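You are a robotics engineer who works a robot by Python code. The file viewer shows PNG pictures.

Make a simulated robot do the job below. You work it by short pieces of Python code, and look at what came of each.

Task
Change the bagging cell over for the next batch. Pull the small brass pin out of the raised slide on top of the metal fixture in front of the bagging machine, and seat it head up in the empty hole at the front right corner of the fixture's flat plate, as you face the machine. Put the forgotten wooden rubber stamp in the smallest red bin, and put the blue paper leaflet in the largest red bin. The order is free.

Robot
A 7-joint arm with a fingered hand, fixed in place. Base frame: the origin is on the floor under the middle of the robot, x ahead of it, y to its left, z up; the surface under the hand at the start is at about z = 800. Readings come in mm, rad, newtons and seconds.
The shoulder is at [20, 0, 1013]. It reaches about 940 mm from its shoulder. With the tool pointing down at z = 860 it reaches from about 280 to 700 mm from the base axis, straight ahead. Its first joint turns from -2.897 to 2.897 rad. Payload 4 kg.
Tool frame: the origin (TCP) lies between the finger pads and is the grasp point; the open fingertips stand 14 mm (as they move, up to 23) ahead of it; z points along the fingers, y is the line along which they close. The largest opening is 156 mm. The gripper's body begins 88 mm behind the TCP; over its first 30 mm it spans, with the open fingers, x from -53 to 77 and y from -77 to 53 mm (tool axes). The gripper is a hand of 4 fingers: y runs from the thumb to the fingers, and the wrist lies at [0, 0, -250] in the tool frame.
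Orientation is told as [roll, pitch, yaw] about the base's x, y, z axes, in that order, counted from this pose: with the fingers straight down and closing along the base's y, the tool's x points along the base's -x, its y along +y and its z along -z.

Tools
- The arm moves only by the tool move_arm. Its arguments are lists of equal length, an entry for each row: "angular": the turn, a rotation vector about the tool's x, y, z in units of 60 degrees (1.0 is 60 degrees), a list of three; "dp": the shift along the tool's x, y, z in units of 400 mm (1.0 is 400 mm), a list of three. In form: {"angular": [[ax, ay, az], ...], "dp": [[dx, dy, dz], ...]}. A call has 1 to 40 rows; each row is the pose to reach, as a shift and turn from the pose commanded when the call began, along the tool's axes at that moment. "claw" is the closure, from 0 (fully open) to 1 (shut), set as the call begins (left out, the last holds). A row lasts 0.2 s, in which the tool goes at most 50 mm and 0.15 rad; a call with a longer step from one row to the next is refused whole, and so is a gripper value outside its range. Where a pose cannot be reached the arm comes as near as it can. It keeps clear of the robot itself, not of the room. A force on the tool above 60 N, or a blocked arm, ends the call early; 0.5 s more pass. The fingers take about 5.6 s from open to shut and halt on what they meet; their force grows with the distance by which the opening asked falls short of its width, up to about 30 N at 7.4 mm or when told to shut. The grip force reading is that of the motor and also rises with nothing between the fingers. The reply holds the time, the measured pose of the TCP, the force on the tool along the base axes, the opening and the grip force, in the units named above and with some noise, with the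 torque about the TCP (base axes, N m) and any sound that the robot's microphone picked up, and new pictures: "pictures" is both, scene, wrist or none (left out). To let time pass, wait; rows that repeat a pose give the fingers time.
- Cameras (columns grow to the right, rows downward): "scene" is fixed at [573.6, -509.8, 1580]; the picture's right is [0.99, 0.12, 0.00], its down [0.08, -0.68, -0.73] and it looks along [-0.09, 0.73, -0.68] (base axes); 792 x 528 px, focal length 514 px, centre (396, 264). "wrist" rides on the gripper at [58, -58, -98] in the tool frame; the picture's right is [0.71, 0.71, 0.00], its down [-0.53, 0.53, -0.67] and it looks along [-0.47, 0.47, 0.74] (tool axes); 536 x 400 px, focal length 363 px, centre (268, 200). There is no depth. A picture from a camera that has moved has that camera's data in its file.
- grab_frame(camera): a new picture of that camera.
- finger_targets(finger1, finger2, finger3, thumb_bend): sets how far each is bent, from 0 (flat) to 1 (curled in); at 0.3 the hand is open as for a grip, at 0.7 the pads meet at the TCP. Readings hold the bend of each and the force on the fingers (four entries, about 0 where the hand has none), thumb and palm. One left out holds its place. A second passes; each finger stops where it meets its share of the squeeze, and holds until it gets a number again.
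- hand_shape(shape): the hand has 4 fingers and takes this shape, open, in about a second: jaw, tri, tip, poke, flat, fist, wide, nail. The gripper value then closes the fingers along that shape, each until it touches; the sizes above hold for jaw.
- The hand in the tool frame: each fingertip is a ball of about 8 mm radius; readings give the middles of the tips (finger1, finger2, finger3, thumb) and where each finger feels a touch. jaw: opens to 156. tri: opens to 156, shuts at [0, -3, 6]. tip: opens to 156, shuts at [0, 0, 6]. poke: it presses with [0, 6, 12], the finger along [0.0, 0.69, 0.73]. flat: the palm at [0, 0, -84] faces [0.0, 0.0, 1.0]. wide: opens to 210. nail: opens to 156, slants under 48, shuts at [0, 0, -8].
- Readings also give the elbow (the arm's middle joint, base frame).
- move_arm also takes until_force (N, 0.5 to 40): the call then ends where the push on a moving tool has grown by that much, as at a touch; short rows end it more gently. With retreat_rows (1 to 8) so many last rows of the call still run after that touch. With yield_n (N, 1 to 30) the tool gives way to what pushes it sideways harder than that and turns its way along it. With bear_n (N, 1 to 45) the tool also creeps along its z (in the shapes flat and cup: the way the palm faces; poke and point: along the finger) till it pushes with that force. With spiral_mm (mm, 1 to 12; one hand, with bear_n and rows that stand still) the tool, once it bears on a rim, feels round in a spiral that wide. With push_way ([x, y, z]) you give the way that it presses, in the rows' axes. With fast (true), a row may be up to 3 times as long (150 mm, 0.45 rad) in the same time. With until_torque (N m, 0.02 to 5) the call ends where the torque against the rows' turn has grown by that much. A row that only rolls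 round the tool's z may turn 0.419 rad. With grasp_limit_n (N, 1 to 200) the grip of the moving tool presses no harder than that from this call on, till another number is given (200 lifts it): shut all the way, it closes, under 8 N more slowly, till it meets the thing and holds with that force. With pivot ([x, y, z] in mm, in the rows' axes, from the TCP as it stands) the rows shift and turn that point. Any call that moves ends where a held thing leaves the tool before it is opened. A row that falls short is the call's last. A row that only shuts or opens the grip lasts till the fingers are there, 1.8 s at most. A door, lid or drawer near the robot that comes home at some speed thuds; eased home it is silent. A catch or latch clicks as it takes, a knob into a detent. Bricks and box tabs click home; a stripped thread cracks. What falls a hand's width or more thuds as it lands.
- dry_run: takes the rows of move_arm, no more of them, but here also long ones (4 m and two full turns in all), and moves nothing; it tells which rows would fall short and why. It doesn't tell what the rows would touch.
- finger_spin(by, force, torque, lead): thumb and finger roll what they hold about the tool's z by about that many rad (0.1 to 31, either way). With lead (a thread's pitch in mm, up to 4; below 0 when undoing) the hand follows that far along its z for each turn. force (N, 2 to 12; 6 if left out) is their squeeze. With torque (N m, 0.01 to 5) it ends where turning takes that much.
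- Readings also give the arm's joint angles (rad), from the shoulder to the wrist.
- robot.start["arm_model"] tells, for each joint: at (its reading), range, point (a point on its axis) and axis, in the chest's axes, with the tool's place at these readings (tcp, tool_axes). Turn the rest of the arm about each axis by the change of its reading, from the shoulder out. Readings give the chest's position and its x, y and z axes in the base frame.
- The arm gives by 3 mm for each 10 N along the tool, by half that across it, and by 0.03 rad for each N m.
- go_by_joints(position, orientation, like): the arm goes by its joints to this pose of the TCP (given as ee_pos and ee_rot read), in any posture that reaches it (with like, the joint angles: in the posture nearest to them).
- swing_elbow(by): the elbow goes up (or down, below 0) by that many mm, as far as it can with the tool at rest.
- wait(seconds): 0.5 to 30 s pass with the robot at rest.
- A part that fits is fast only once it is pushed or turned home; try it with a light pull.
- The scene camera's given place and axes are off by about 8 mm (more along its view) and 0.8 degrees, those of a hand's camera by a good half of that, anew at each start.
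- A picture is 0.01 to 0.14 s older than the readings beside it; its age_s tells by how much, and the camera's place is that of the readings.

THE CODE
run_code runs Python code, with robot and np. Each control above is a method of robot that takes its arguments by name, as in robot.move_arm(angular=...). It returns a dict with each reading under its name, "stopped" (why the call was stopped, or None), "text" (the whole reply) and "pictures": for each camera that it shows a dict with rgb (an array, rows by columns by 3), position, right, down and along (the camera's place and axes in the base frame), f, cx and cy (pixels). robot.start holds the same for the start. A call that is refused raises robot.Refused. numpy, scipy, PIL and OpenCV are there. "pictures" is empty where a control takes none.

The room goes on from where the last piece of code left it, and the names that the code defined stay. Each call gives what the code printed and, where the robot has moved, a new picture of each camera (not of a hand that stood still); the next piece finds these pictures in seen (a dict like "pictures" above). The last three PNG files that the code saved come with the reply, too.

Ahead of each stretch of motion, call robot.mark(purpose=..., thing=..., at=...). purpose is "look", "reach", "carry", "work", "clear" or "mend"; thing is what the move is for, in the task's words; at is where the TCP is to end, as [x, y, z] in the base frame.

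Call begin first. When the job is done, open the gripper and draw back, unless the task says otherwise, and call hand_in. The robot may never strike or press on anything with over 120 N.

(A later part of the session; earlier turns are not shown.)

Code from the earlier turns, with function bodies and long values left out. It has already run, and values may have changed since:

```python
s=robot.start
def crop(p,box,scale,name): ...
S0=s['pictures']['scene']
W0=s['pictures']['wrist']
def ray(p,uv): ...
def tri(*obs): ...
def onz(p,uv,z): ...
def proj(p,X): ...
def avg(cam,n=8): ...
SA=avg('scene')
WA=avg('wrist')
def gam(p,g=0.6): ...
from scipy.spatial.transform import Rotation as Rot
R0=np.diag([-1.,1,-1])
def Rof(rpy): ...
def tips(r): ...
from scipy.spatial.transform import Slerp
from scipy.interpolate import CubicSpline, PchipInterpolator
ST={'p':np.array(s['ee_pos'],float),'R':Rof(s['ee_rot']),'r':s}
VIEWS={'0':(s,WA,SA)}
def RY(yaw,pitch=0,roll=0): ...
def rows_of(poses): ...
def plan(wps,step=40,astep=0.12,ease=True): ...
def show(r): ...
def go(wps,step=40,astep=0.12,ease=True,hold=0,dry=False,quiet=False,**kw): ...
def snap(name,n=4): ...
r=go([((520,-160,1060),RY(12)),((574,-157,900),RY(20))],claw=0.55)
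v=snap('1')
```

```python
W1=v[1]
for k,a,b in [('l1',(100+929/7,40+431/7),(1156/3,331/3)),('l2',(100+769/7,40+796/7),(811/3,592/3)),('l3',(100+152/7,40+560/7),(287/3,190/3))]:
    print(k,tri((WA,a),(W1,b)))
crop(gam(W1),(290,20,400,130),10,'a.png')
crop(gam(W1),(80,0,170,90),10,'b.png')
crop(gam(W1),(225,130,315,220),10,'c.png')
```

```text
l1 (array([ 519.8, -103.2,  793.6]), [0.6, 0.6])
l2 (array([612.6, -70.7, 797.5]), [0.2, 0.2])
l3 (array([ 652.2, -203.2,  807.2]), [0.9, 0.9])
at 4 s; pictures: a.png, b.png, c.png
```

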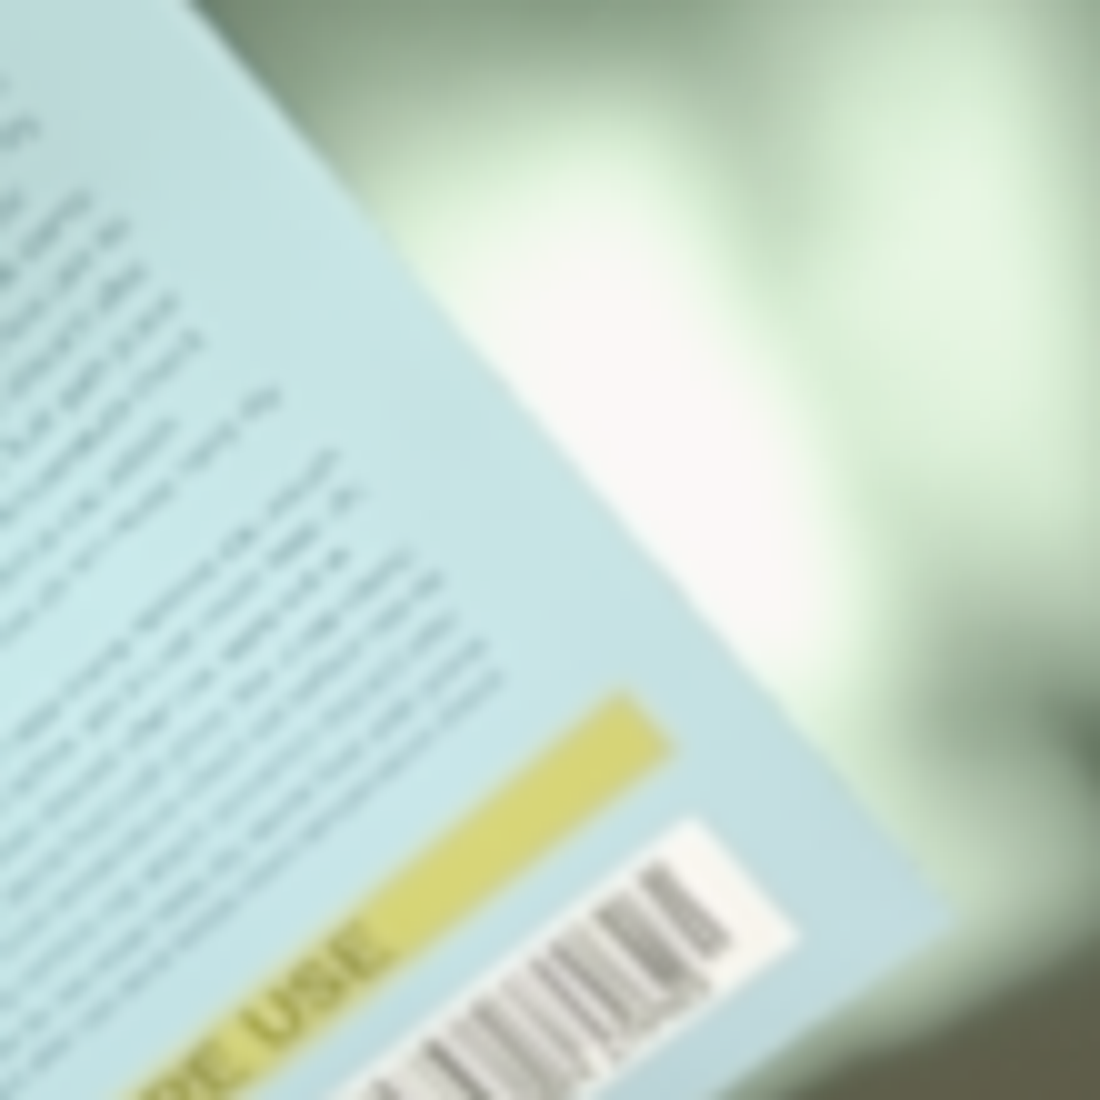

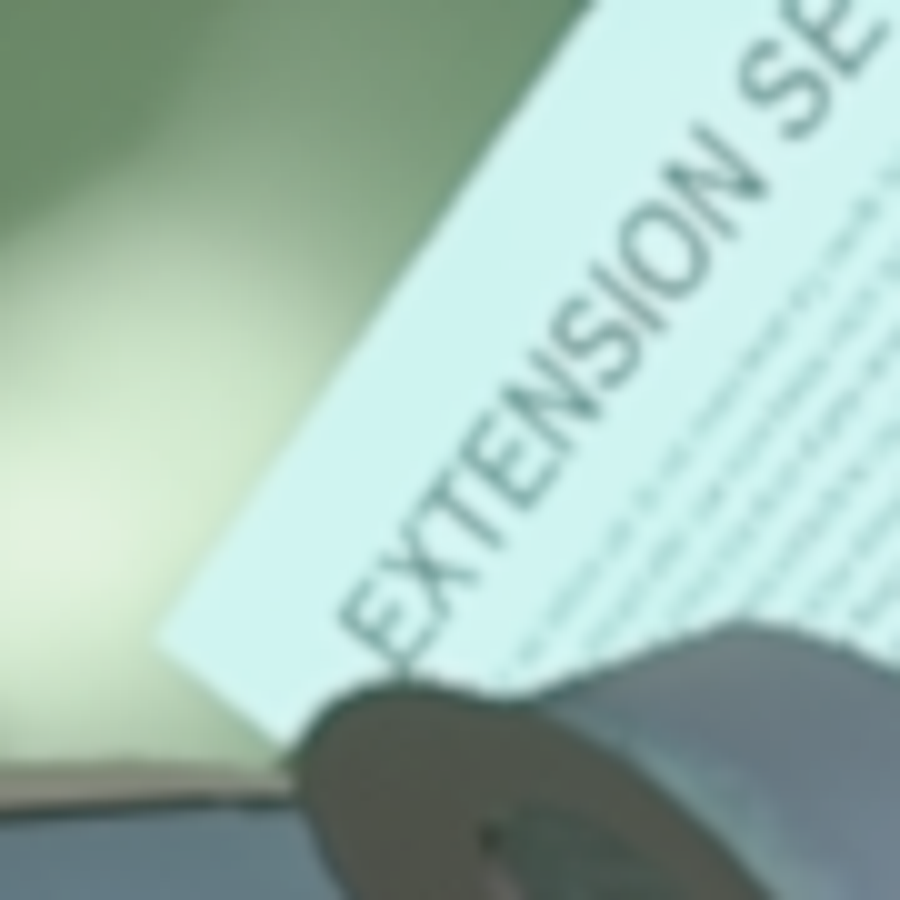

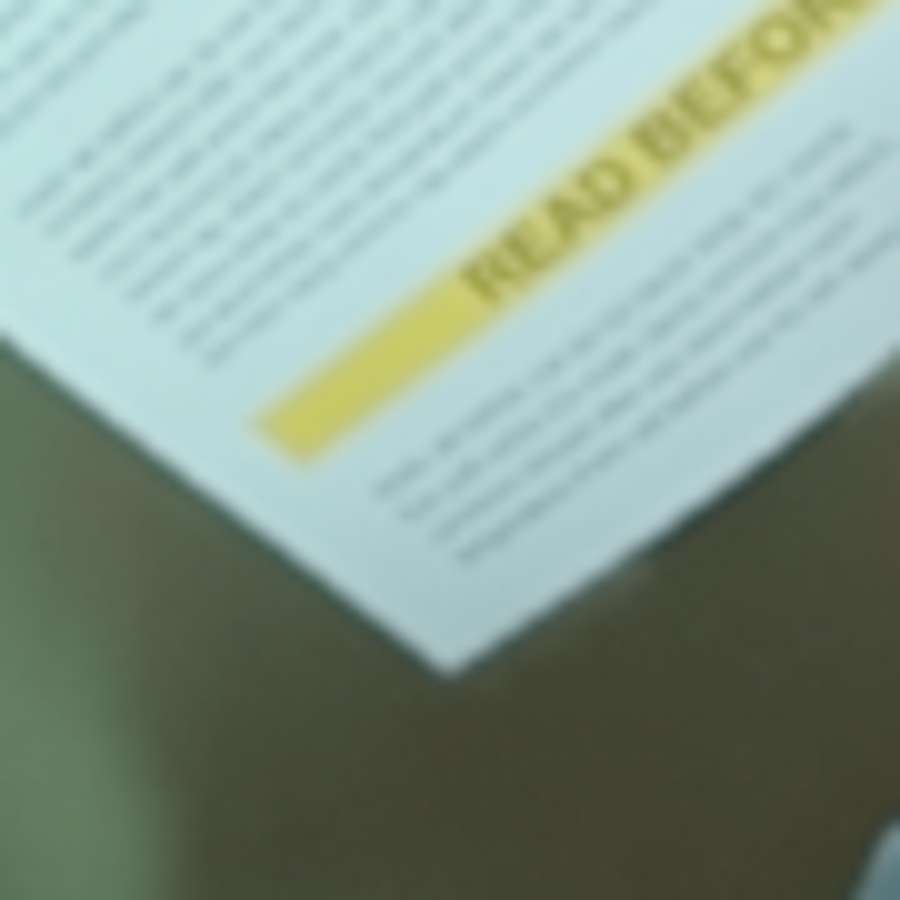

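```python
from scipy.optimize import least_squares
def camM(p): 
    M=np.array([p['right'],p['down'],p['along']]).T;U,_,Vt=np.linalg.svd(M);return U@Vt
def corr(p,d):
    M=camM(p);q=dict(p);q['position']=np.array(p['position'])+M@d[:3]
    M2=M@Rot.from_rotvec(np.radians(d[3:6])).as_matrix();q['right'],q['down'],q['along']=M2.T;return q
OBS={} # name -> list of (view or 'S', uv)
def ob(n,vw,u,v_,sc=1,off=(0,0)): OBS.setdefault(n,{})[vw]=np.array([off[0]+u/sc,off[1]+v_/sc])
ob('l1','S',89,172,6,(370,410));ob('l2','S',441,95,6,(370,410));ob('l3','S',607,597,6,(370,410));ob('l4','S',215,699,6,(370,410))
ob('l1','0',929,431,7,(100,40));ob('l2','0',769,796,7,(100,40));ob('l3','0',152,560,7,(100,40));ob('l4','0',249,141,7,(100,40))
ob('l1','1',958,912,10,(290,20));ob('l2','1',452,680,10,(225,130));ob('l3','1',152,638,10,(80,0))
ob('hole','S',502.5,342.2);ob('hole','0',201.6,266)
ob('pin','S',519.3,232.5);ob('pin','0',278.2,355.8)
ob('hole2','S',567.5,240.3);ob('hole2','0',243.6,366.6)
ob('knob','S',363.2,271.4);ob('knob','0',444,386,6,(340,150))
ob('fit','S',746,494,6,(370,410));ob('fit','0',174,741,7,(100,40))
for k,a,b in [('binc',(952,600),(908,762)),('slide_nl',(1001,483),(851,1025)),('slide_fl',(1002,454),(903,1049)),('pf_nl',(766,552),(1207,648)),('pf_fl',(769,526),(1244,679)),('leg',(1092,846),(484,647)),('foot',(1219,1000),(238,610))]:
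    ob(k,'S',*a,2);ob(k,'0',*b,3)
ob('leg','1',328,820,3)
ZC={'l1':'T','l2':'T','l3':'T','l4':'T','leg':'T'}
KNOWN=[] # (cam/view, X, uv, sigma px)
KNOWN+= [('S',tips(s)[3],np.array([390,768])/2,2),('S',tips(s)[2],np.array([618,642])/2,2)]
r1=VIEWS['1'][0]
KNOWN+= [('S',tips(r1)[0],np.array([679,916])/2,2),('S',tips(r1)[2],np.array([994,845])/2,2)]
CAL={'w':np.zeros(6),'s':np.zeros(6),'zT':None}
def C(vw): return corr(SA,CAL['s']) if vw=='S' else corr(VIEWS[vw][1],CAL['w'])
def bundle(verbose=True):
    names=[n for n in OBS if len(OBS[n])>=2]
    X0=np.array([tri(*[(C(vw),uv) for vw,uv in OBS[n].items()])[0] for n in names])
    def res(x,det=False):
        w,sc,zT=x[:6],x[6:12],x[12];X=x[13:].reshape(-1,3);out=[];D={}
        cams={vw:corr(VIEWS[vw][1],w) for vw in VIEWS};cams['S']=corr(SA,sc)
        for n,P in zip(names,X):
            for vw,uv in OBS[n].items():
                e=proj(cams[vw],P)-uv;out+=list(e/0.6);D.setdefault(n,{})[vw]=e.round(1).tolist()
            if n in ZC: out.append((P[2]-zT)/0.7)
        for i,(vw,P,uv,sg) in enumerate(KNOWN):
            e=proj(cams[vw],P)-uv;out+=list(e/sg);D.setdefault('known',{})[vw+str(i)]=e.round(1).tolist()
        out+=list(w[:3]/3.5)+list(w[3:]/0.35)+list(sc[:3]/[6,6,10])+list(sc[3:]/0.6)
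        if CAL['zT'] is not None: out.append((zT-CAL['zT'])/1.0)
        return D if det else np.array(out)
    o=least_squares(res,np.r_[CAL['w'],CAL['s'],800,X0.ravel()],loss='soft_l1',f_scale=2)
    CAL['w'],CAL['s']=o.x[:6],o.x[6:12];PT=dict(zip(names,o.x[13:].reshape(-1,3)))
    print('w',CAL['w'].round(2),'s',CAL['s'].round(2),'zT',o.x[12].round(1),'cost',round(o.cost,1))
    if verbose:
        D=res(o.x,True)
        for n in names: print(n,PT[n].round(1),D[n])
        print(D.get('known'))
    return PT
PT=bundle()
```

```text
w [ 4.49  0.86 -0.09  0.1   0.24 -0.18] s [ 1.73  3.04 -8.52 -0.11  0.54  0.28] zT 794.1 cost 5.9
l1 [515.1 -99.6 793.9] {'S': [-0.0, 0.3], '0': [-0.2, 0.0], '1': [0.1, 0.2]}
l2 [609.7 -64.6 794.1] {'S': [-0.3, -0.5], '0': [0.1, -0.0], '1': [-0.3, -0.1]}
l3 [ 657.  -197.5  794.1] {'S': [0.2, -0.1], '0': [0.1, 0.2], '1': [0.0, -0.2]}
l4 [ 562.4 -231.9  794.1] {'S': [0.2, -0.1], '0': [0.0, -0.2]}
hole [691.2   7.4 937.8] {'S': [-0.0, 0.1], '0': [0.1, 0.1]}
pin [ 720.1  205.9 1002. ] {'S': [0.0, 0.2], '0': [0.1, 0.1]}
hole2 [805.4 204.  994.1] {'S': [-0.0, -0.1], '0': [-0.1, -0.1]}
knob [429.3 235.9 846.9] {'S': [0.0, 0.2], '0': [0.1, 0.1]}
fit [ 691.  -170.5  798.8] {'S': [-0.0, 0.1], '0': [0.0, 0.1]}
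binc [666.1 228.7 797.2] {'S': [0.0, -0.2], '0': [-0.1, -0.2]}
slide_nl [687.  184.1 996.6] {'S': [0.0, 0.1], '0': [0.1, 0.1]}
slide_fl [690.3 230.9 992.5] {'S': [-0.0, -0.1], '0': [-0.1, -0.1]}
pf_nl [463.4 285.5 789.7] {'S': [0.0, -0.1], '0': [-0.0, -0.1]}
pf_fl [461.4 328.3 789. ] {'S': [-0.0, -0.1], '0': [-0.0, -0.0]}
leg [782.9 -41.2 794.1] {'S': [0.3, -0.1], '0': [-0.2, -0.8], '1': [0.1, 0.2]}
foot [ 863.3 -162.6  795.9] {'S': [-0.2, 0.4], '0': [0.2, 0.5]}
{'S0': [0.2, 0.1], 'S1': [-0.1, -0.6], 'S2': [-0.1, 0.6], 'S3': [-1.0, -0.5]}
at 4 s; pictures: none, as the robot has not moved
```

```python
robot.mark(purpose='reach',thing='blue paper leaflet',at=[584,-150,813])
r=go([((584,-150,828),RY(20))],quiet=True)
r=go([((584,-150,800),RY(20))],step=2.5,ease=False,until_force=2.5)
v=snap('2')
crop(v[1],(0,0,536,400),2,'a.png')
```

```text
[resync] stopped in row 8: the force on the tool changed by as much as was asked; the commanded pose now lies on the row's line, as far along as the tool got
t: 7.5
ee_pos: [583.8, -150.7, 816.3]
ee_rot: [0.0, -0.006, 0.349]
wrist_force: [-0.1, 0.1, 2.3]
moment: [0.09, 0.04, -0.03]
grip_width: 70.3
gripper_force: 0.0
shape: tip
bend: [0.03, 0.52, 0.03, 0.52]
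finger forces: [0.0, 0.1, 0.0, 0.0, 0.0, 0.0]
fingertips: [[113.9, 0.2, -11.2], [0.2, 42.5, 5.9], [-114.3, 0.1, -11.3], [0.5, -43.1, 6.0]]
joint angles: [-2.238, -1.108, -2.004, 1.353, 2.14, -1.293, 1.485]
elbow: [231.1, -211.1, 1144.8]
joints allow a turn about the tool's z of: [1.745, -4.538]
chest position: [-0.0, -0.0, 1012.8]
chest axes: [[1.0, 0.0, 0.0], [0.0, 1.0, 0.0], [0.0, 0.0, 1.0]]
stopped in row 8: the force on the tool changed by as much as was asked; the commanded pose now lies on the row's line, as far along as the tool got
at 8 s; pictures: scene, wrist, a.png
```

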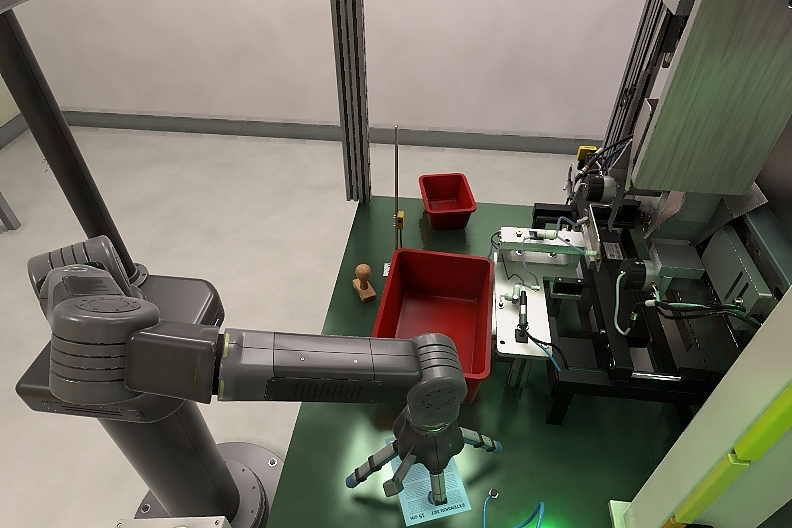

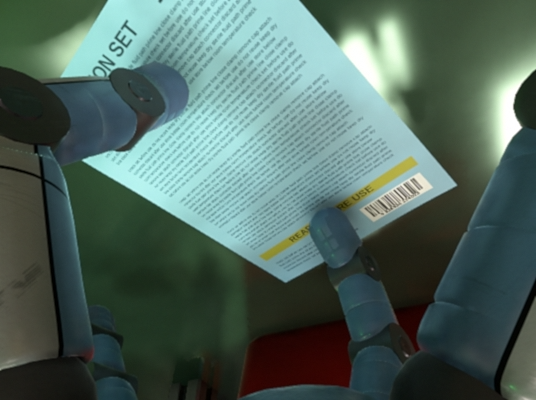

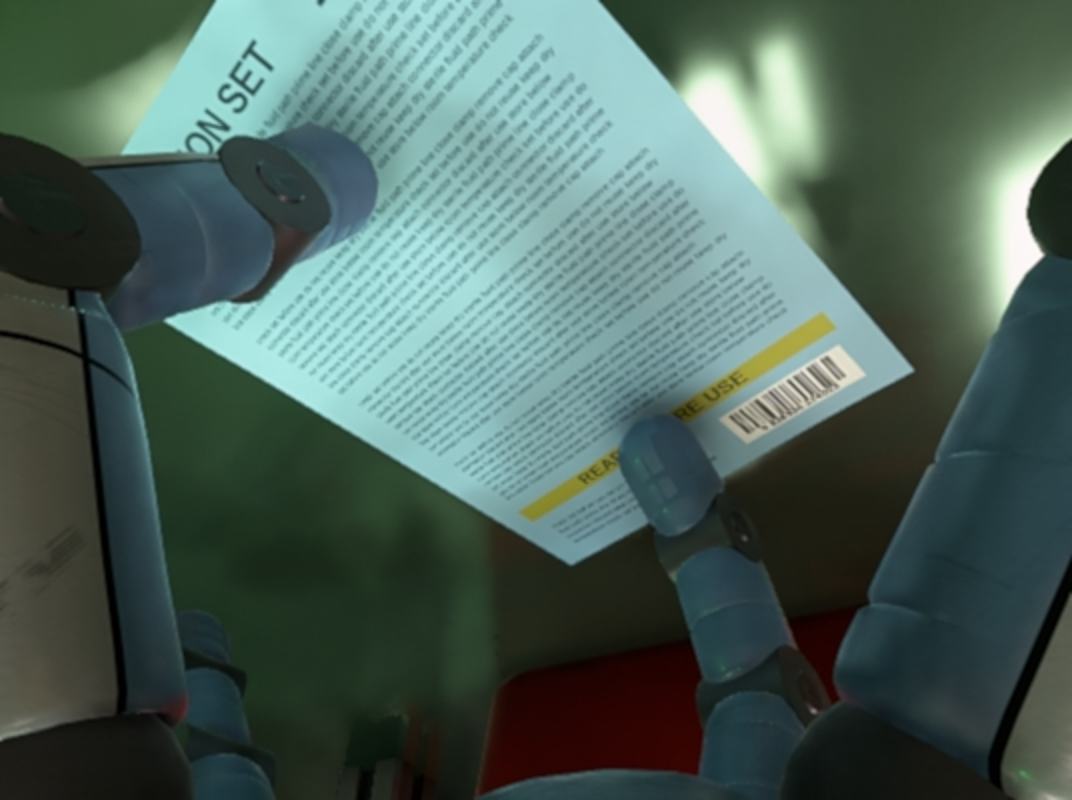

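```python
def stay(n,quiet=False,**kw):
    r=robot.move_arm(dp=[[0,0,0]]*n,angular=[[0,0,0]]*n,**kw);ST['r']=r
    if r['stopped'] or 'bear_n' in kw or 'yield_n' in kw:
        ST['p']=np.array(r['ee_pos'],float);ST['R']=Rof(r['ee_rot'])
    if not quiet: show(r)
    return r
robot.mark(purpose='work',thing='blue paper leaflet',at=[584,-150,815])
r=stay(3,bear_n=5)
r=stay(10,bear_n=5,claw=1.0,grasp_limit_n=12)
v=snap('3')
crop(gam(v[1]),(0,0,536,400),2,'a.png');crop(gam(v[2]),(330,390,520,528),6,'b.png')
```

```text
t: 8.3
ee_pos: [583.9, -150.5, 816.0]
ee_rot: [0.006, -0.007, 0.348]
wrist_force: [0.4, 0.6, 3.8]
mean force: [-0.07, 0.48, 2.83]
moment: [0.16, 0.04, -0.06]
grip_width: 70.4
gripper_force: 0.2
shape: tip
bend: [0.03, 0.52, 0.03, 0.52]
finger forces: [0.0, 0.2, 0.1, 0.0, 0.0, 0.0]
fingertips: [[113.9, 0.2, -11.2], [0.2, 42.5, 5.9], [-114.3, 0.1, -11.3], [0.5, -43.1, 6.0]]
joint angles: [-2.236, -1.11, -2.002, 1.351, 2.142, -1.293, 1.485]
elbow: [231.3, -214.1, 1145.3]
joints allow a turn about the tool's z of: [1.745, -4.538]
chest position: [-0.1, -0.0, 1012.8]
chest axes: [[1.0, 0.0, 0.0001], [0.0, 1.0, 0.0], [-0.0001, 0.0, 1.0]]
t: 13.9
ee_pos: [584.7, -150.8, 815.6]
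ee_rot: [-0.002, -0.005, 0.347]
wrist_force: [-0.5, -0.5, 4.9]
mean force: [-0.23, -0.51, 4.98]
moment: [-0.06, -0.01, 0.02]
grip_width: 0.1
gripper_force: 11.9
shape: tip
bend: [0.26, 0.68, 0.26, 0.7]
finger forces: [0.1, 0.1, 0.0, 0.1, 0.0, 0.0]
fingertips: [[90.3, 0.2, 3.8], [-0.4, 9.9, 7.2], [-89.4, 0.4, 2.7], [-0.2, -5.0, 7.9]]
joint angles: [-2.236, -1.107, -2.0, 1.353, 2.136, -1.295, 1.487]
elbow: [230.3, -212.9, 1144.6]
joints allow a turn about the tool's z of: [1.745, -4.538]
chest position: [-0.1, -0.0, 1012.8]
chest axes: [[1.0, 0.0, 0.0001], [0.0, 1.0, 0.0], [-0.0001, 0.0, 1.0]]
at 14 s; pictures: scene, wrist, a.png, b.png
```

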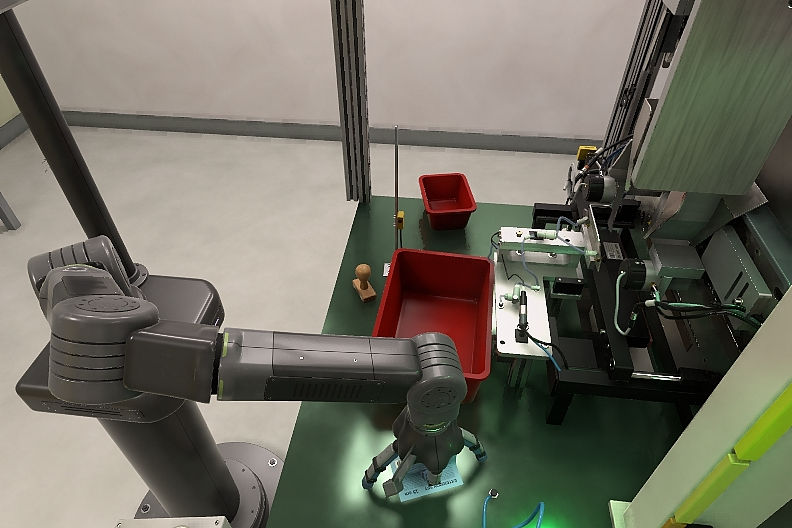

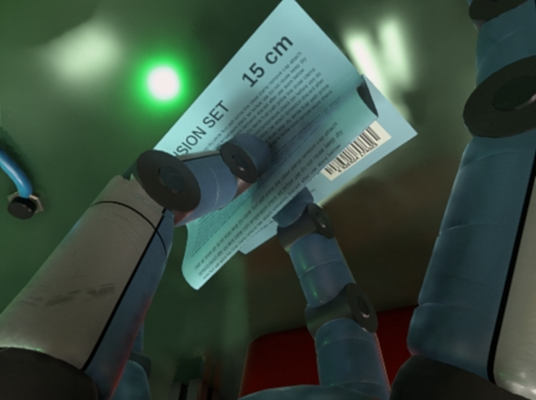

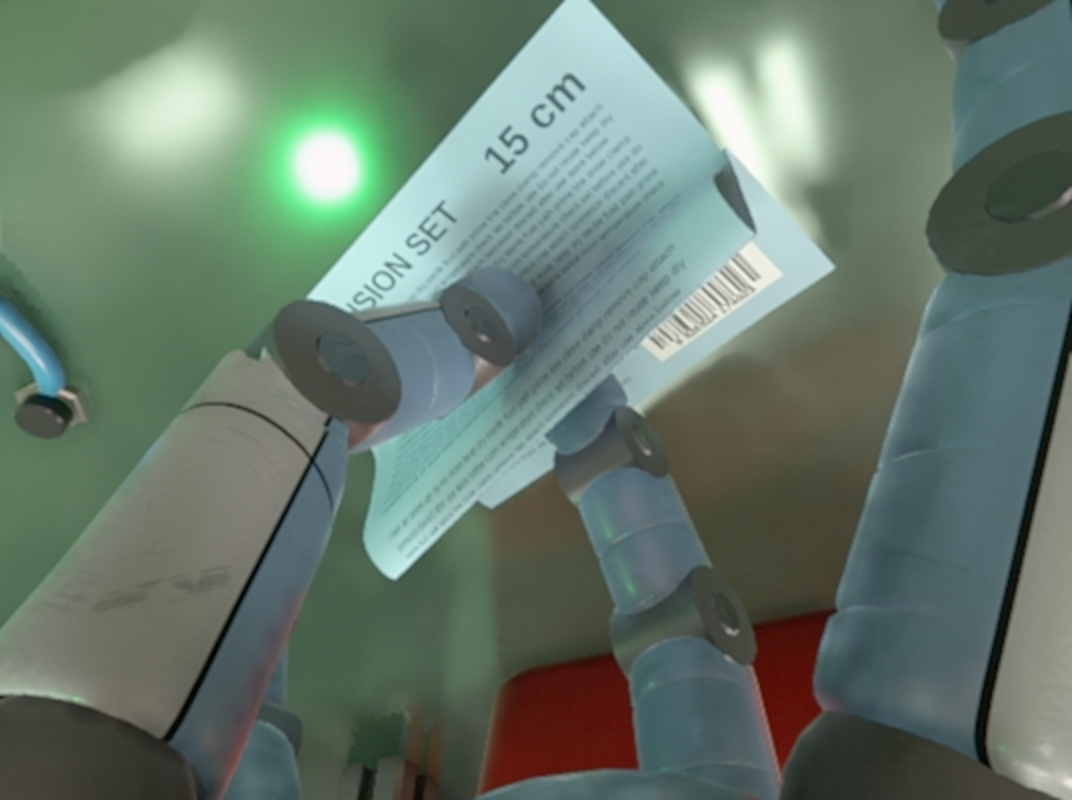

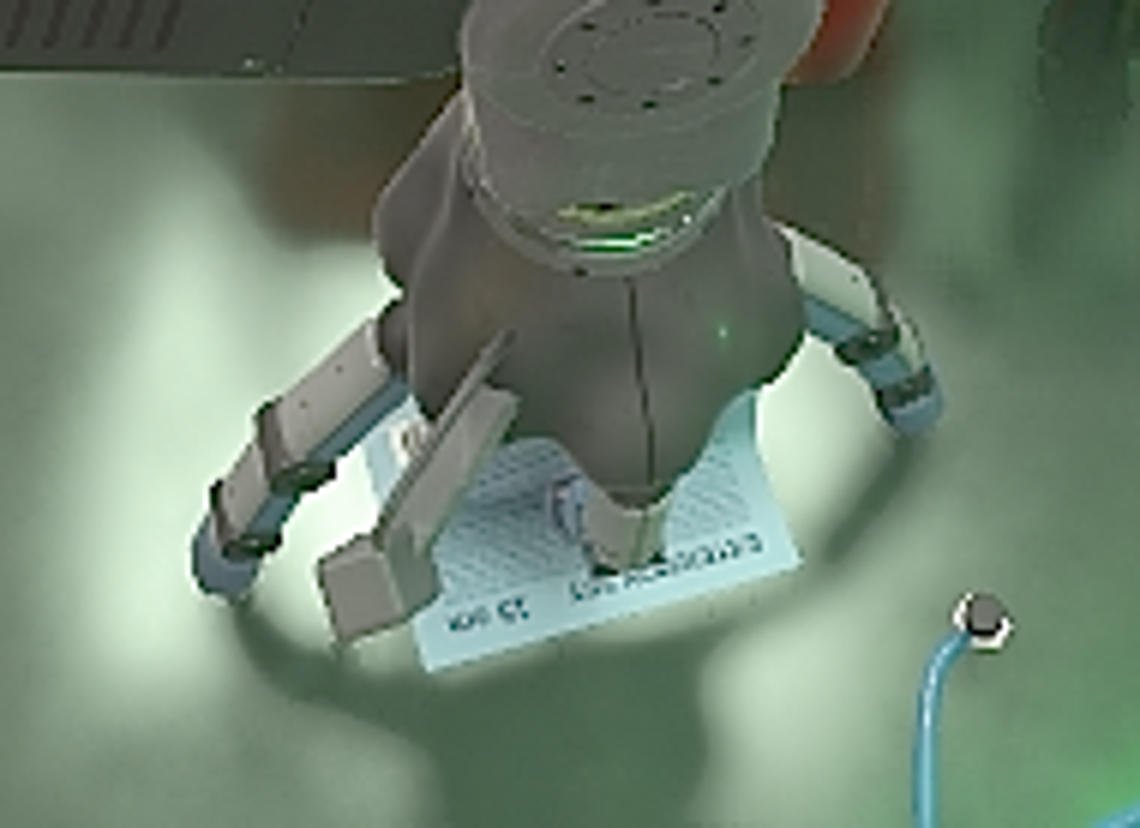

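```python
CAL['zT']=800.8
ob('l1','2',914,370,2);ob('l2','2',571,566,2)
PT=bundle()
for k,a,b in [('nl',(738,724),(860,482)),('nr',(976,757),(580,685)),('fr',(984,518),(915,910))]:
    print(k,tri((C('S'),np.array(a)/2),(C('0'),np.array(b)/3)))
for a in [(748,712),(966,742),(976,525),(803,507),(735,715),(790,505),(981,745),(989,525)]: print(a,onz(C('S'),np.array(a)/2,902))
for a in [(808,588),(952,600),(780,720),(945,745)]: print(a,onz(C('S'),np.array(a)/2,804))
robot.mark(purpose='carry',thing='blue paper leaflet',at=[578,105,840])
r=go([((584,-150,860),RY(20)),((583,-140,960),RY(26))],step=30)
v=snap('4')
```

```text
w [ 2.78  4.96 -3.16  0.1   0.32  0.11] s [  1.39   5.64 -10.83   0.27   0.63   0.38] zT 800.0 cost 18.7
l1 [515.6 -99.5 799.9] {'S': [-0.1, 0.1], '0': [-0.3, 0.1], '1': [1.8, -0.6], '2': [-0.7, 0.5]}
l2 [609.9 -64.9 799.8] {'S': [-0.4, -0.5], '0': [0.1, -0.1], '1': [1.1, -0.7], '2': [-1.1, 0.5]}
l3 [ 657.2 -197.5  800.1] {'S': [0.5, -0.3], '0': [-0.2, 0.7], '1': [0.3, -0.4]}
l4 [ 562.3 -231.7  799.9] {'S': [-0.0, -0.2], '0': [-0.1, -0.1]}
hole [691.5   6.  943.3] {'S': [0.0, -0.0], '0': [-0.0, -0.0]}
pin [ 720.9  203.4 1008.2] {'S': [0.0, 0.2], '0': [0.1, 0.1]}
hole2 [ 806.   201.5 1000. ] {'S': [-0.0, -0.1], '0': [-0.0, -0.1]}
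knob [431.  235.2 853.9] {'S': [-0.0, 0.1], '0': [0.0, 0.1]}
fit [ 690.8 -170.8  804. ] {'S': [-0.1, 0.1], '0': [0.0, 0.1]}
binc [667.1 227.6 803.8] {'S': [0.0, -0.1], '0': [-0.1, -0.1]}
slide_nl [ 687.8  181.8 1002.8] {'S': [0.0, 0.1], '0': [0.0, 0.0]}
slide_fl [691.3 228.4 998.9] {'S': [-0.0, -0.2], '0': [-0.1, -0.1]}
pf_nl [465.  285.1 796.8] {'S': [0.0, -0.1], '0': [-0.0, -0.0]}
pf_fl [463.1 327.8 796.3] {'S': [-0.0, -0.0], '0': [-0.0, -0.0]}
leg [782.7 -42.5 800. ] {'S': [0.4, 0.1], '0': [-0.5, -0.7], '1': [0.4, 0.4]}
foot [ 862.3 -163.3  801. ] {'S': [-0.2, 0.5], '0': [0.2, 0.6]}
{'S0': [0.4, 0.6], 'S1': [-0.3, 0.1], 'S2': [-0.3, 2.0], 'S3': [-1.6, 0.6]}
nl (array([482.7, -26. , 905.8]), [0.7, 0.7])
nr (array([673.5, -32.3, 900.1]), [1.6, 1.6])
fr (array([688. , 247.3, 902.4]), [0.2, 0.2])
(748, 712) [488.4 -11.4 902. ]
(966, 742) [665.3 -22.2 902. ]
(976, 525) [680.  236.9 902. ]
(803, 507) [508.7 245.2 902. ]
(735, 715) [478.3 -15.5 902. ]
(790, 505) [495.5 246.8 902. ]
(981, 745) [677.1 -23.8 902. ]
(989, 525) [692.6 238.3 902. ]
(808, 588) [516.6 228.2 804. ]
(952, 600) [667. 227. 804.]
(780, 720) [506.6  56.  804. ]
(945, 745) [659.   44.3 804. ]
t: 15.9
ee_pos: [583.2, -139.3, 959.4]
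ee_rot: [0.0, 0.003, 0.457]
wrist_force: [-0.9, 0.0, 0.3]
moment: [0.0, 0.02, -0.01]
grip_width: 0.1
gripper_force: 12.3
shape: tip
bend: [0.27, 0.68, 0.27, 0.7]
finger forces: [0.1, 0.0, 0.1, 0.0, 0.0, 0.1]
fingertips: [[90.3, 0.2, 3.8], [-0.4, 9.9, 7.2], [-89.4, 0.4, 2.7], [-0.2, -5.0, 7.9]]
joint angles: [-2.262, -0.967, -1.862, 1.187, 2.232, -1.567, 1.328]
elbow: [223.0, -187.8, 1189.0]
joints allow a turn about the tool's z of: [1.92, -4.363]
chest position: [-0.0, -0.0, 1012.8]
chest axes: [[1.0, 0.0, 0.0], [0.0, 1.0, 0.0], [0.0, 0.0, 1.0]]
at 16 s; pictures: scene, wrist
```

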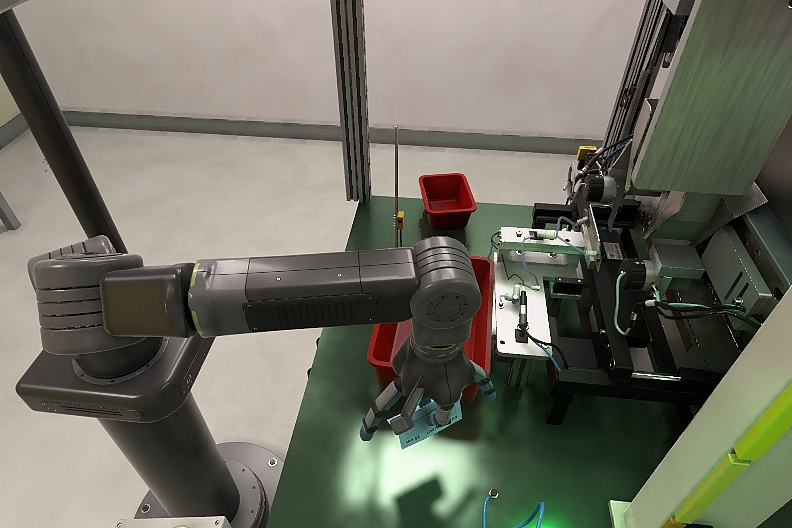

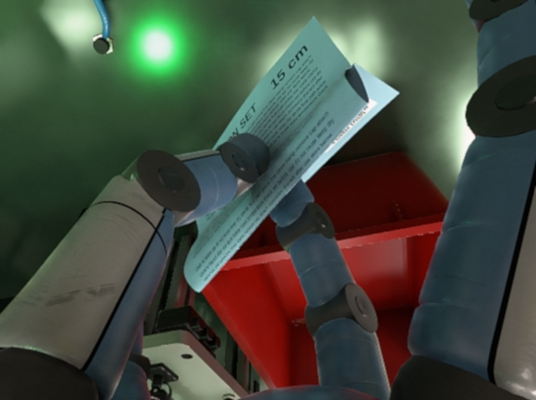

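```python
robot.mark(purpose='carry',thing='blue paper leaflet',at=[585,112,848])
r=go([((583,-70,985),RY(42)),((585,95,975),RY(80)),((585,112,915),RY(86))])
v=snap('5')
crop(gam(v[1]),(0,0,536,400),2,'a.png');crop(gam(v[2]),(300,100,600,420),4,'b.png')
```

```text
t: 18.8
ee_pos: [583.8, 114.2, 916.2]
ee_rot: [0.004, 0.005, 1.503]
wrist_force: [-0.3, 0.6, 0.3]
moment: [0.04, -0.02, -0.01]
grip_width: 0.1
gripper_force: 11.8
shape: tip
bend: [0.27, 0.68, 0.27, 0.7]
finger forces: [0.0, 0.1, 0.0, 0.0, 0.0, 0.0]
fingertips: [[90.3, 0.2, 3.8], [-0.4, 9.9, 7.2], [-89.4, 0.4, 2.7], [-0.2, -5.0, 7.9]]
joint angles: [-2.648, -1.065, -1.787, 1.292, 2.115, -1.529, 0.796]
elbow: [290.2, -105.1, 1164.1]
joints allow a turn about the tool's z of: [2.443, -3.84]
chest position: [-0.0, -0.0, 1012.8]
chest axes: [[1.0, 0.0, 0.0], [0.0, 1.0, 0.0], [0.0, 0.0, 1.0]]
at 19 s; pictures: scene, wrist, a.png, b.png
```

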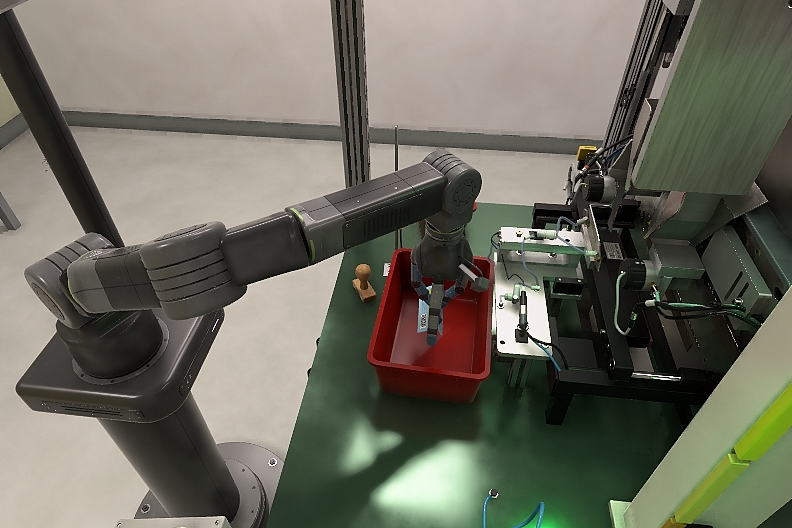

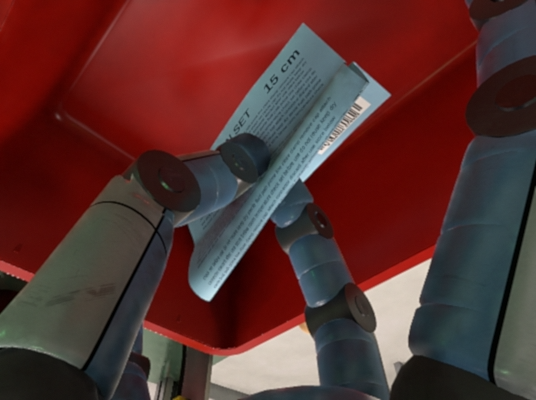

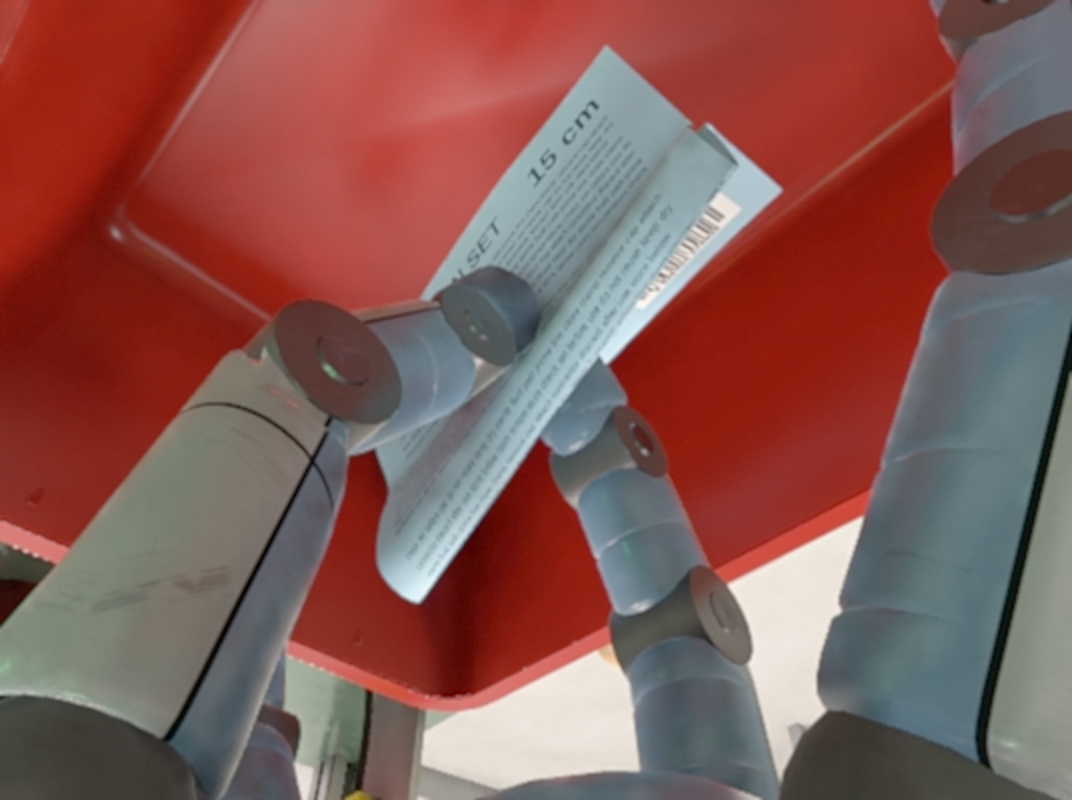

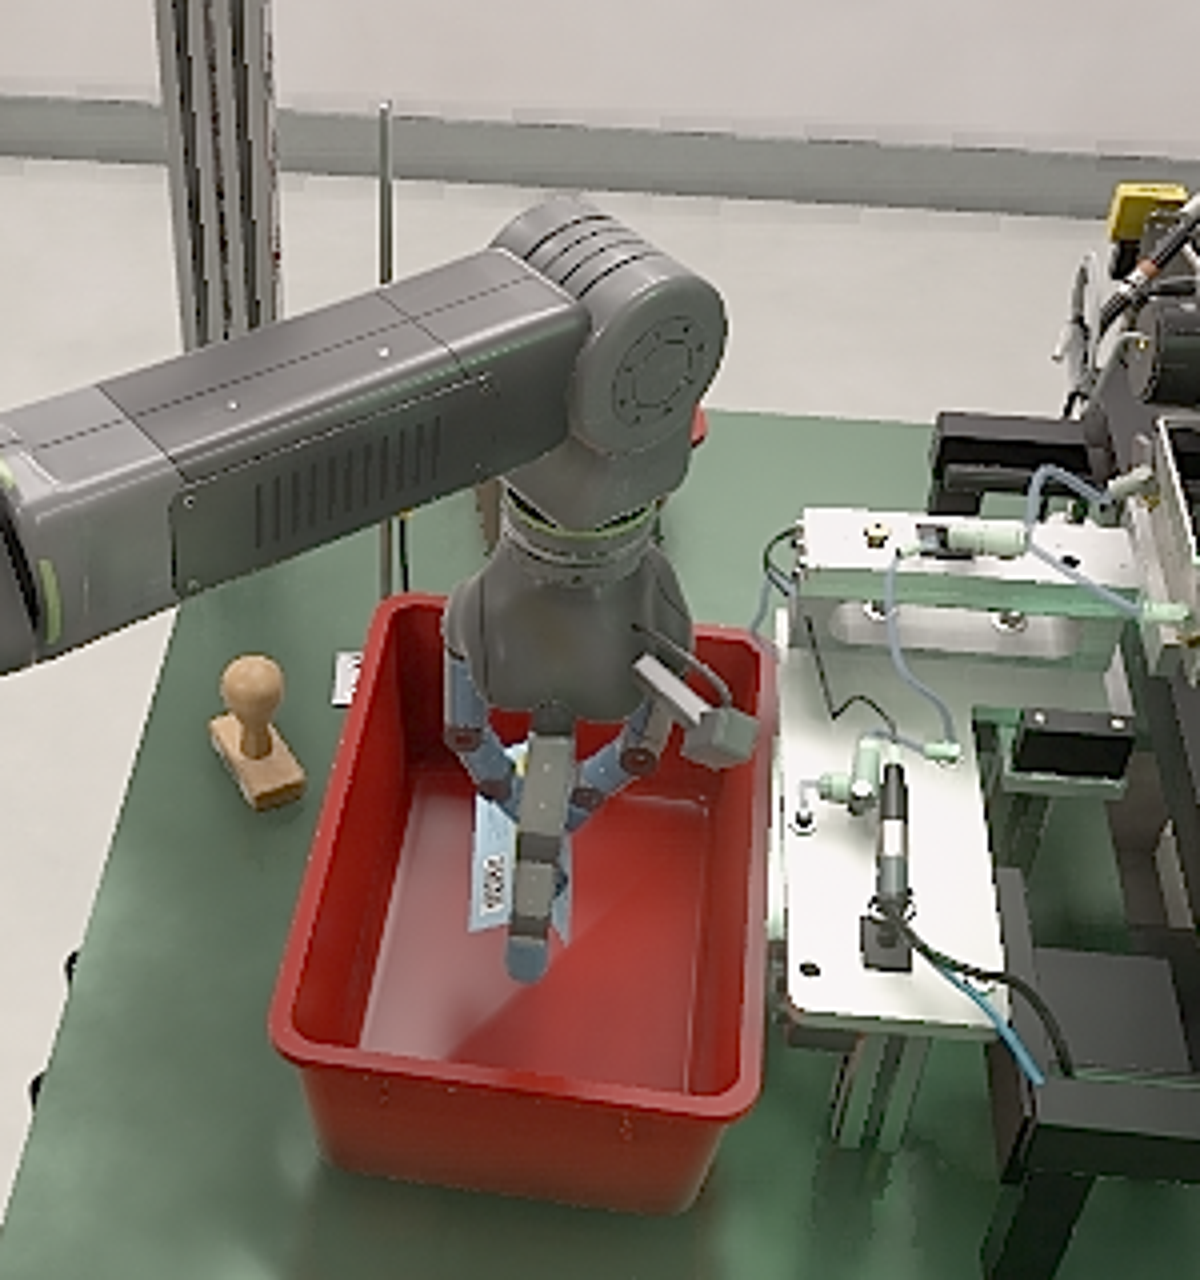

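```python
r=go([((585,112,846),RY(86))],step=25)
robot.mark(purpose='clear',thing='blue paper leaflet',at=[585,112,846])
r=robot.finger_targets(finger2=0.52,thumb_bend=0.52);ST['r']=r;show(r)
v=snap('6')
crop(gam(v[1]),(0,0,536,400),2,'a.png');crop(gam(v[2]),(300,100,600,420),4,'b.png')
```

```text
t: 20.2
ee_pos: [582.0, 114.2, 845.4]
ee_rot: [0.005, 0.004, 1.503]
wrist_force: [0.6, -0.2, 0.4]
moment: [0.03, 0.02, 0.02]
grip_width: 0.1
gripper_force: 12.3
shape: tip
bend: [0.27, 0.68, 0.27, 0.7]
finger forces: [0.0, 0.0, 0.0, 0.1, 0.0, 0.0]
fingertips: [[90.3, 0.2, 3.8], [-0.4, 9.9, 7.2], [-89.4, 0.4, 2.7], [-0.2, -5.0, 7.9]]
joint angles: [-2.635, -1.152, -1.84, 1.372, 2.042, -1.419, 0.836]
elbow: [301.6, -113.3, 1137.3]
joints allow a turn about the tool's z of: [2.269, -3.84]
chest position: [-0.0, -0.0, 1012.8]
chest axes: [[1.0, 0.0, 0.0], [0.0, 1.0, 0.0], [0.0, 0.0, 1.0]]
t: 21.6
ee_pos: [582.1, 114.4, 845.7]
ee_rot: [0.005, 0.004, 1.503]
wrist_force: [0.4, -0.4, 0.1]
mean force: [-0.04, -0.06, 0.11]
moment: [-0.02, -0.03, 0.0]
grip_width: 77.0
gripper_force: 0.1
shape: fingers
bend: [0.27, 0.64, 0.27, 0.64]
finger forces: [0.0, 0.0, 0.1, 0.0, 0.0, 0.0]
fingertips: [[90.3, 0.2, 3.8], [0.3, 19.5, 6.9], [-89.4, 0.4, 2.7], [0.0, -19.1, 5.7]]
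joint angles: [-2.635, -1.152, -1.84, 1.372, 2.042, -1.419, 0.836]
elbow: [301.6, -113.3, 1137.3]
chest position: [-0.0, -0.0, 1012.8]
chest axes: [[1.0, 0.0, 0.0], [0.0, 1.0, 0.0], [0.0, 0.0, 1.0]]
at 22 s; pictures: scene, wrist, a.png, b.png
```

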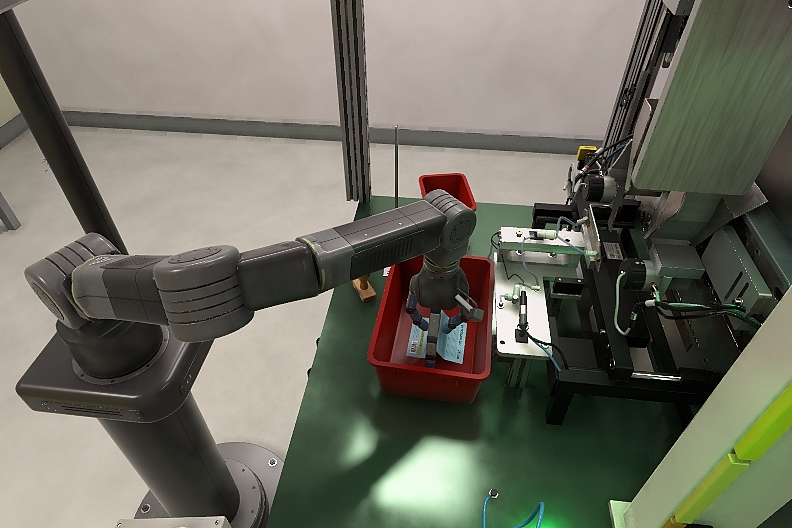

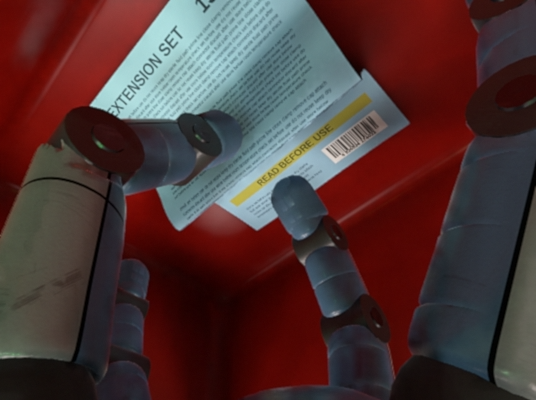

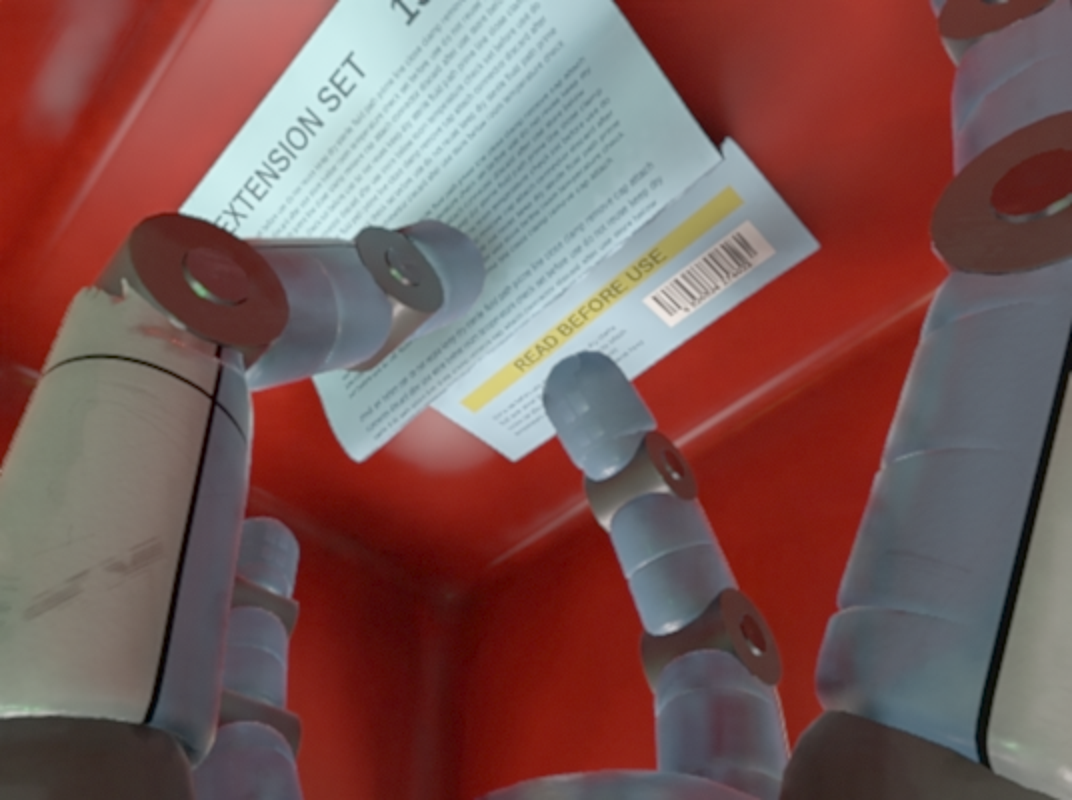

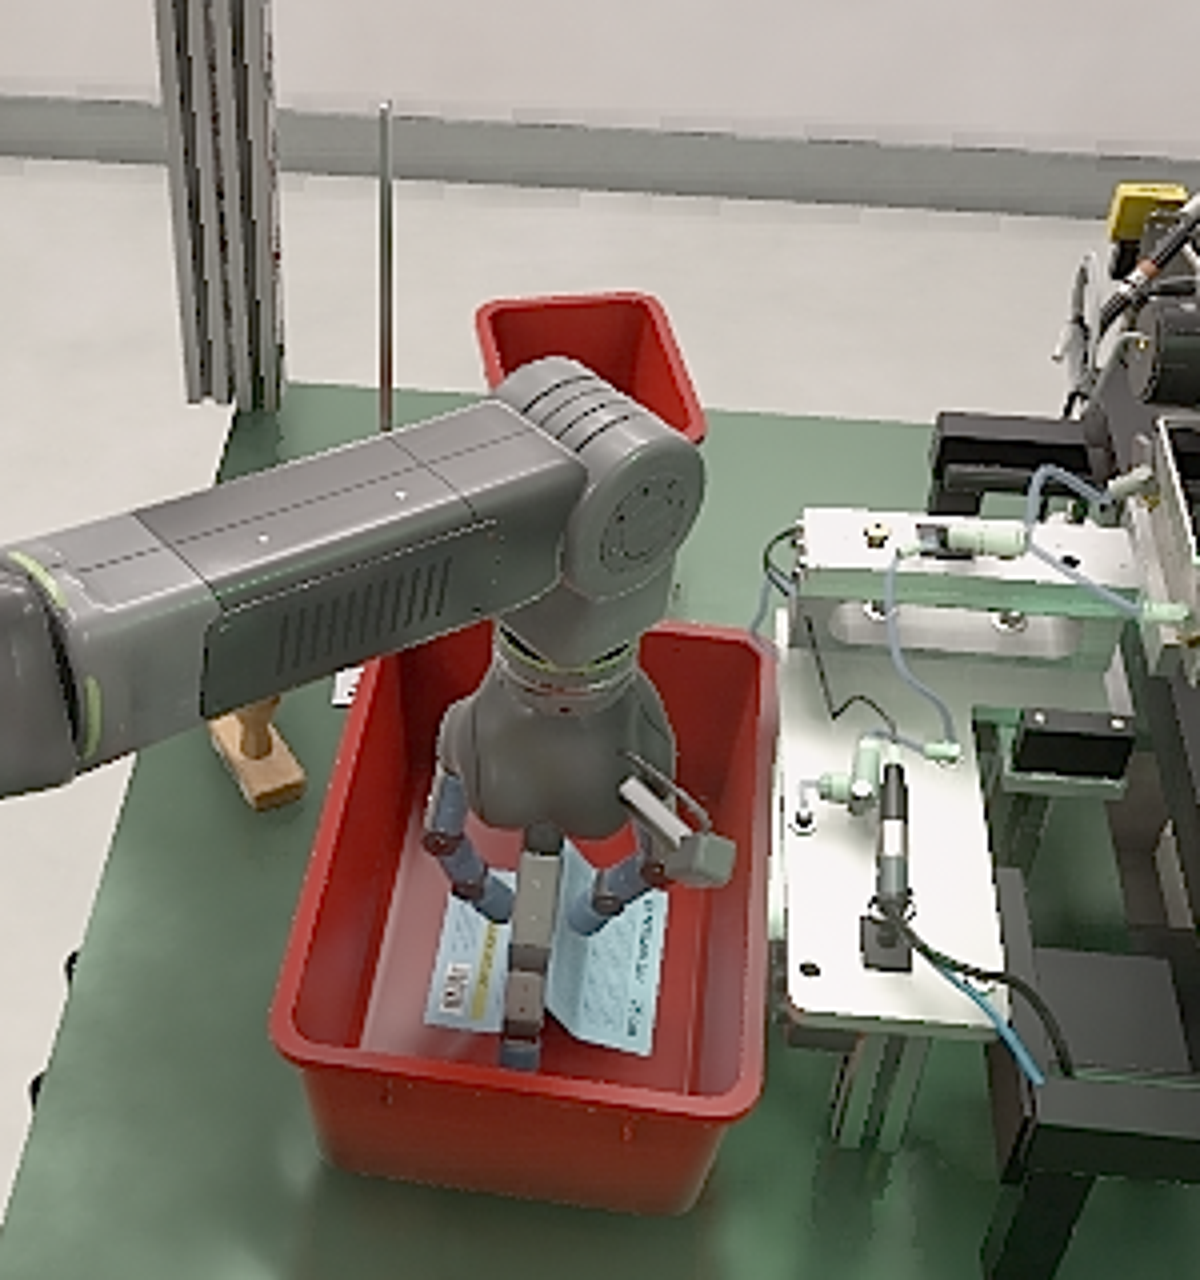

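```python
robot.mark(purpose='reach',thing='wooden rubber stamp',at=[430,233,860])
r=go([((583,113,935),RY(84)),((545,125,985),RY(66)),((480,150,1000),RY(45))])
r=robot.hand_shape(shape='jaw');ST['r']=r;show(r)
v=snap('7')
crop(gam(v[1]),(0,0,536,400),3,'a.png');crop(gam(v[2]),(300,100,600,420),4,'b.png')
```

```text
t: 24.2
ee_pos: [480.7, 150.0, 997.5]
ee_rot: [0.003, 0.004, 0.785]
wrist_force: [0.7, -0.6, 0.1]
moment: [-0.04, -0.03, 0.04]
grip_width: 84.6
gripper_force: 0.1
shape: fingers
bend: [0.27, 0.52, 0.27, 0.52]
finger forces: [0.0, 0.1, 0.1, 0.0, 0.0, 0.0]
fingertips: [[90.3, 0.2, 3.8], [0.1, 43.0, 5.9], [-89.4, 0.4, 2.7], [-0.3, -42.5, 6.4]]
joint angles: [-2.489, -0.756, -1.667, 1.58, 2.389, -1.504, 1.639]
elbow: [221.3, -108.4, 1247.2]
joints allow a turn about the tool's z of: [1.571, -4.887]
chest position: [-0.0, -0.0, 1012.8]
chest axes: [[1.0, 0.0, 0.0], [0.0, 1.0, 0.0], [0.0, 0.0, 1.0]]
t: 25.1
ee_pos: [480.7, 150.0, 997.5]
ee_rot: [0.004, 0.006, 0.789]
wrist_force: [-0.1, 0.4, 0.3]
moment: [0.0, 0.03, -0.02]
grip_width: 151.5
gripper_force: 0.1
shape: jaw
bend: [0.3, 0.31, 0.3, 0.32]
finger forces: [0.1, 0.0, 0.1, 0.1, 0.0, 0.0]
fingertips: [[85.3, -0.8, 6.2], [0.2, 83.9, 6.3], [-86.2, -0.1, 7.1], [0.5, -84.4, 6.8]]
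joint angles: [-2.491, -0.757, -1.667, 1.578, 2.389, -1.506, 1.635]
elbow: [223.3, -105.8, 1249.2]
chest position: [-0.0, -0.0, 1012.8]
chest axes: [[1.0, 0.0, 0.0], [0.0, 1.0, 0.0], [0.0, 0.0, 1.0]]
at 25 s; pictures: scene, wrist, a.png, b.png
```

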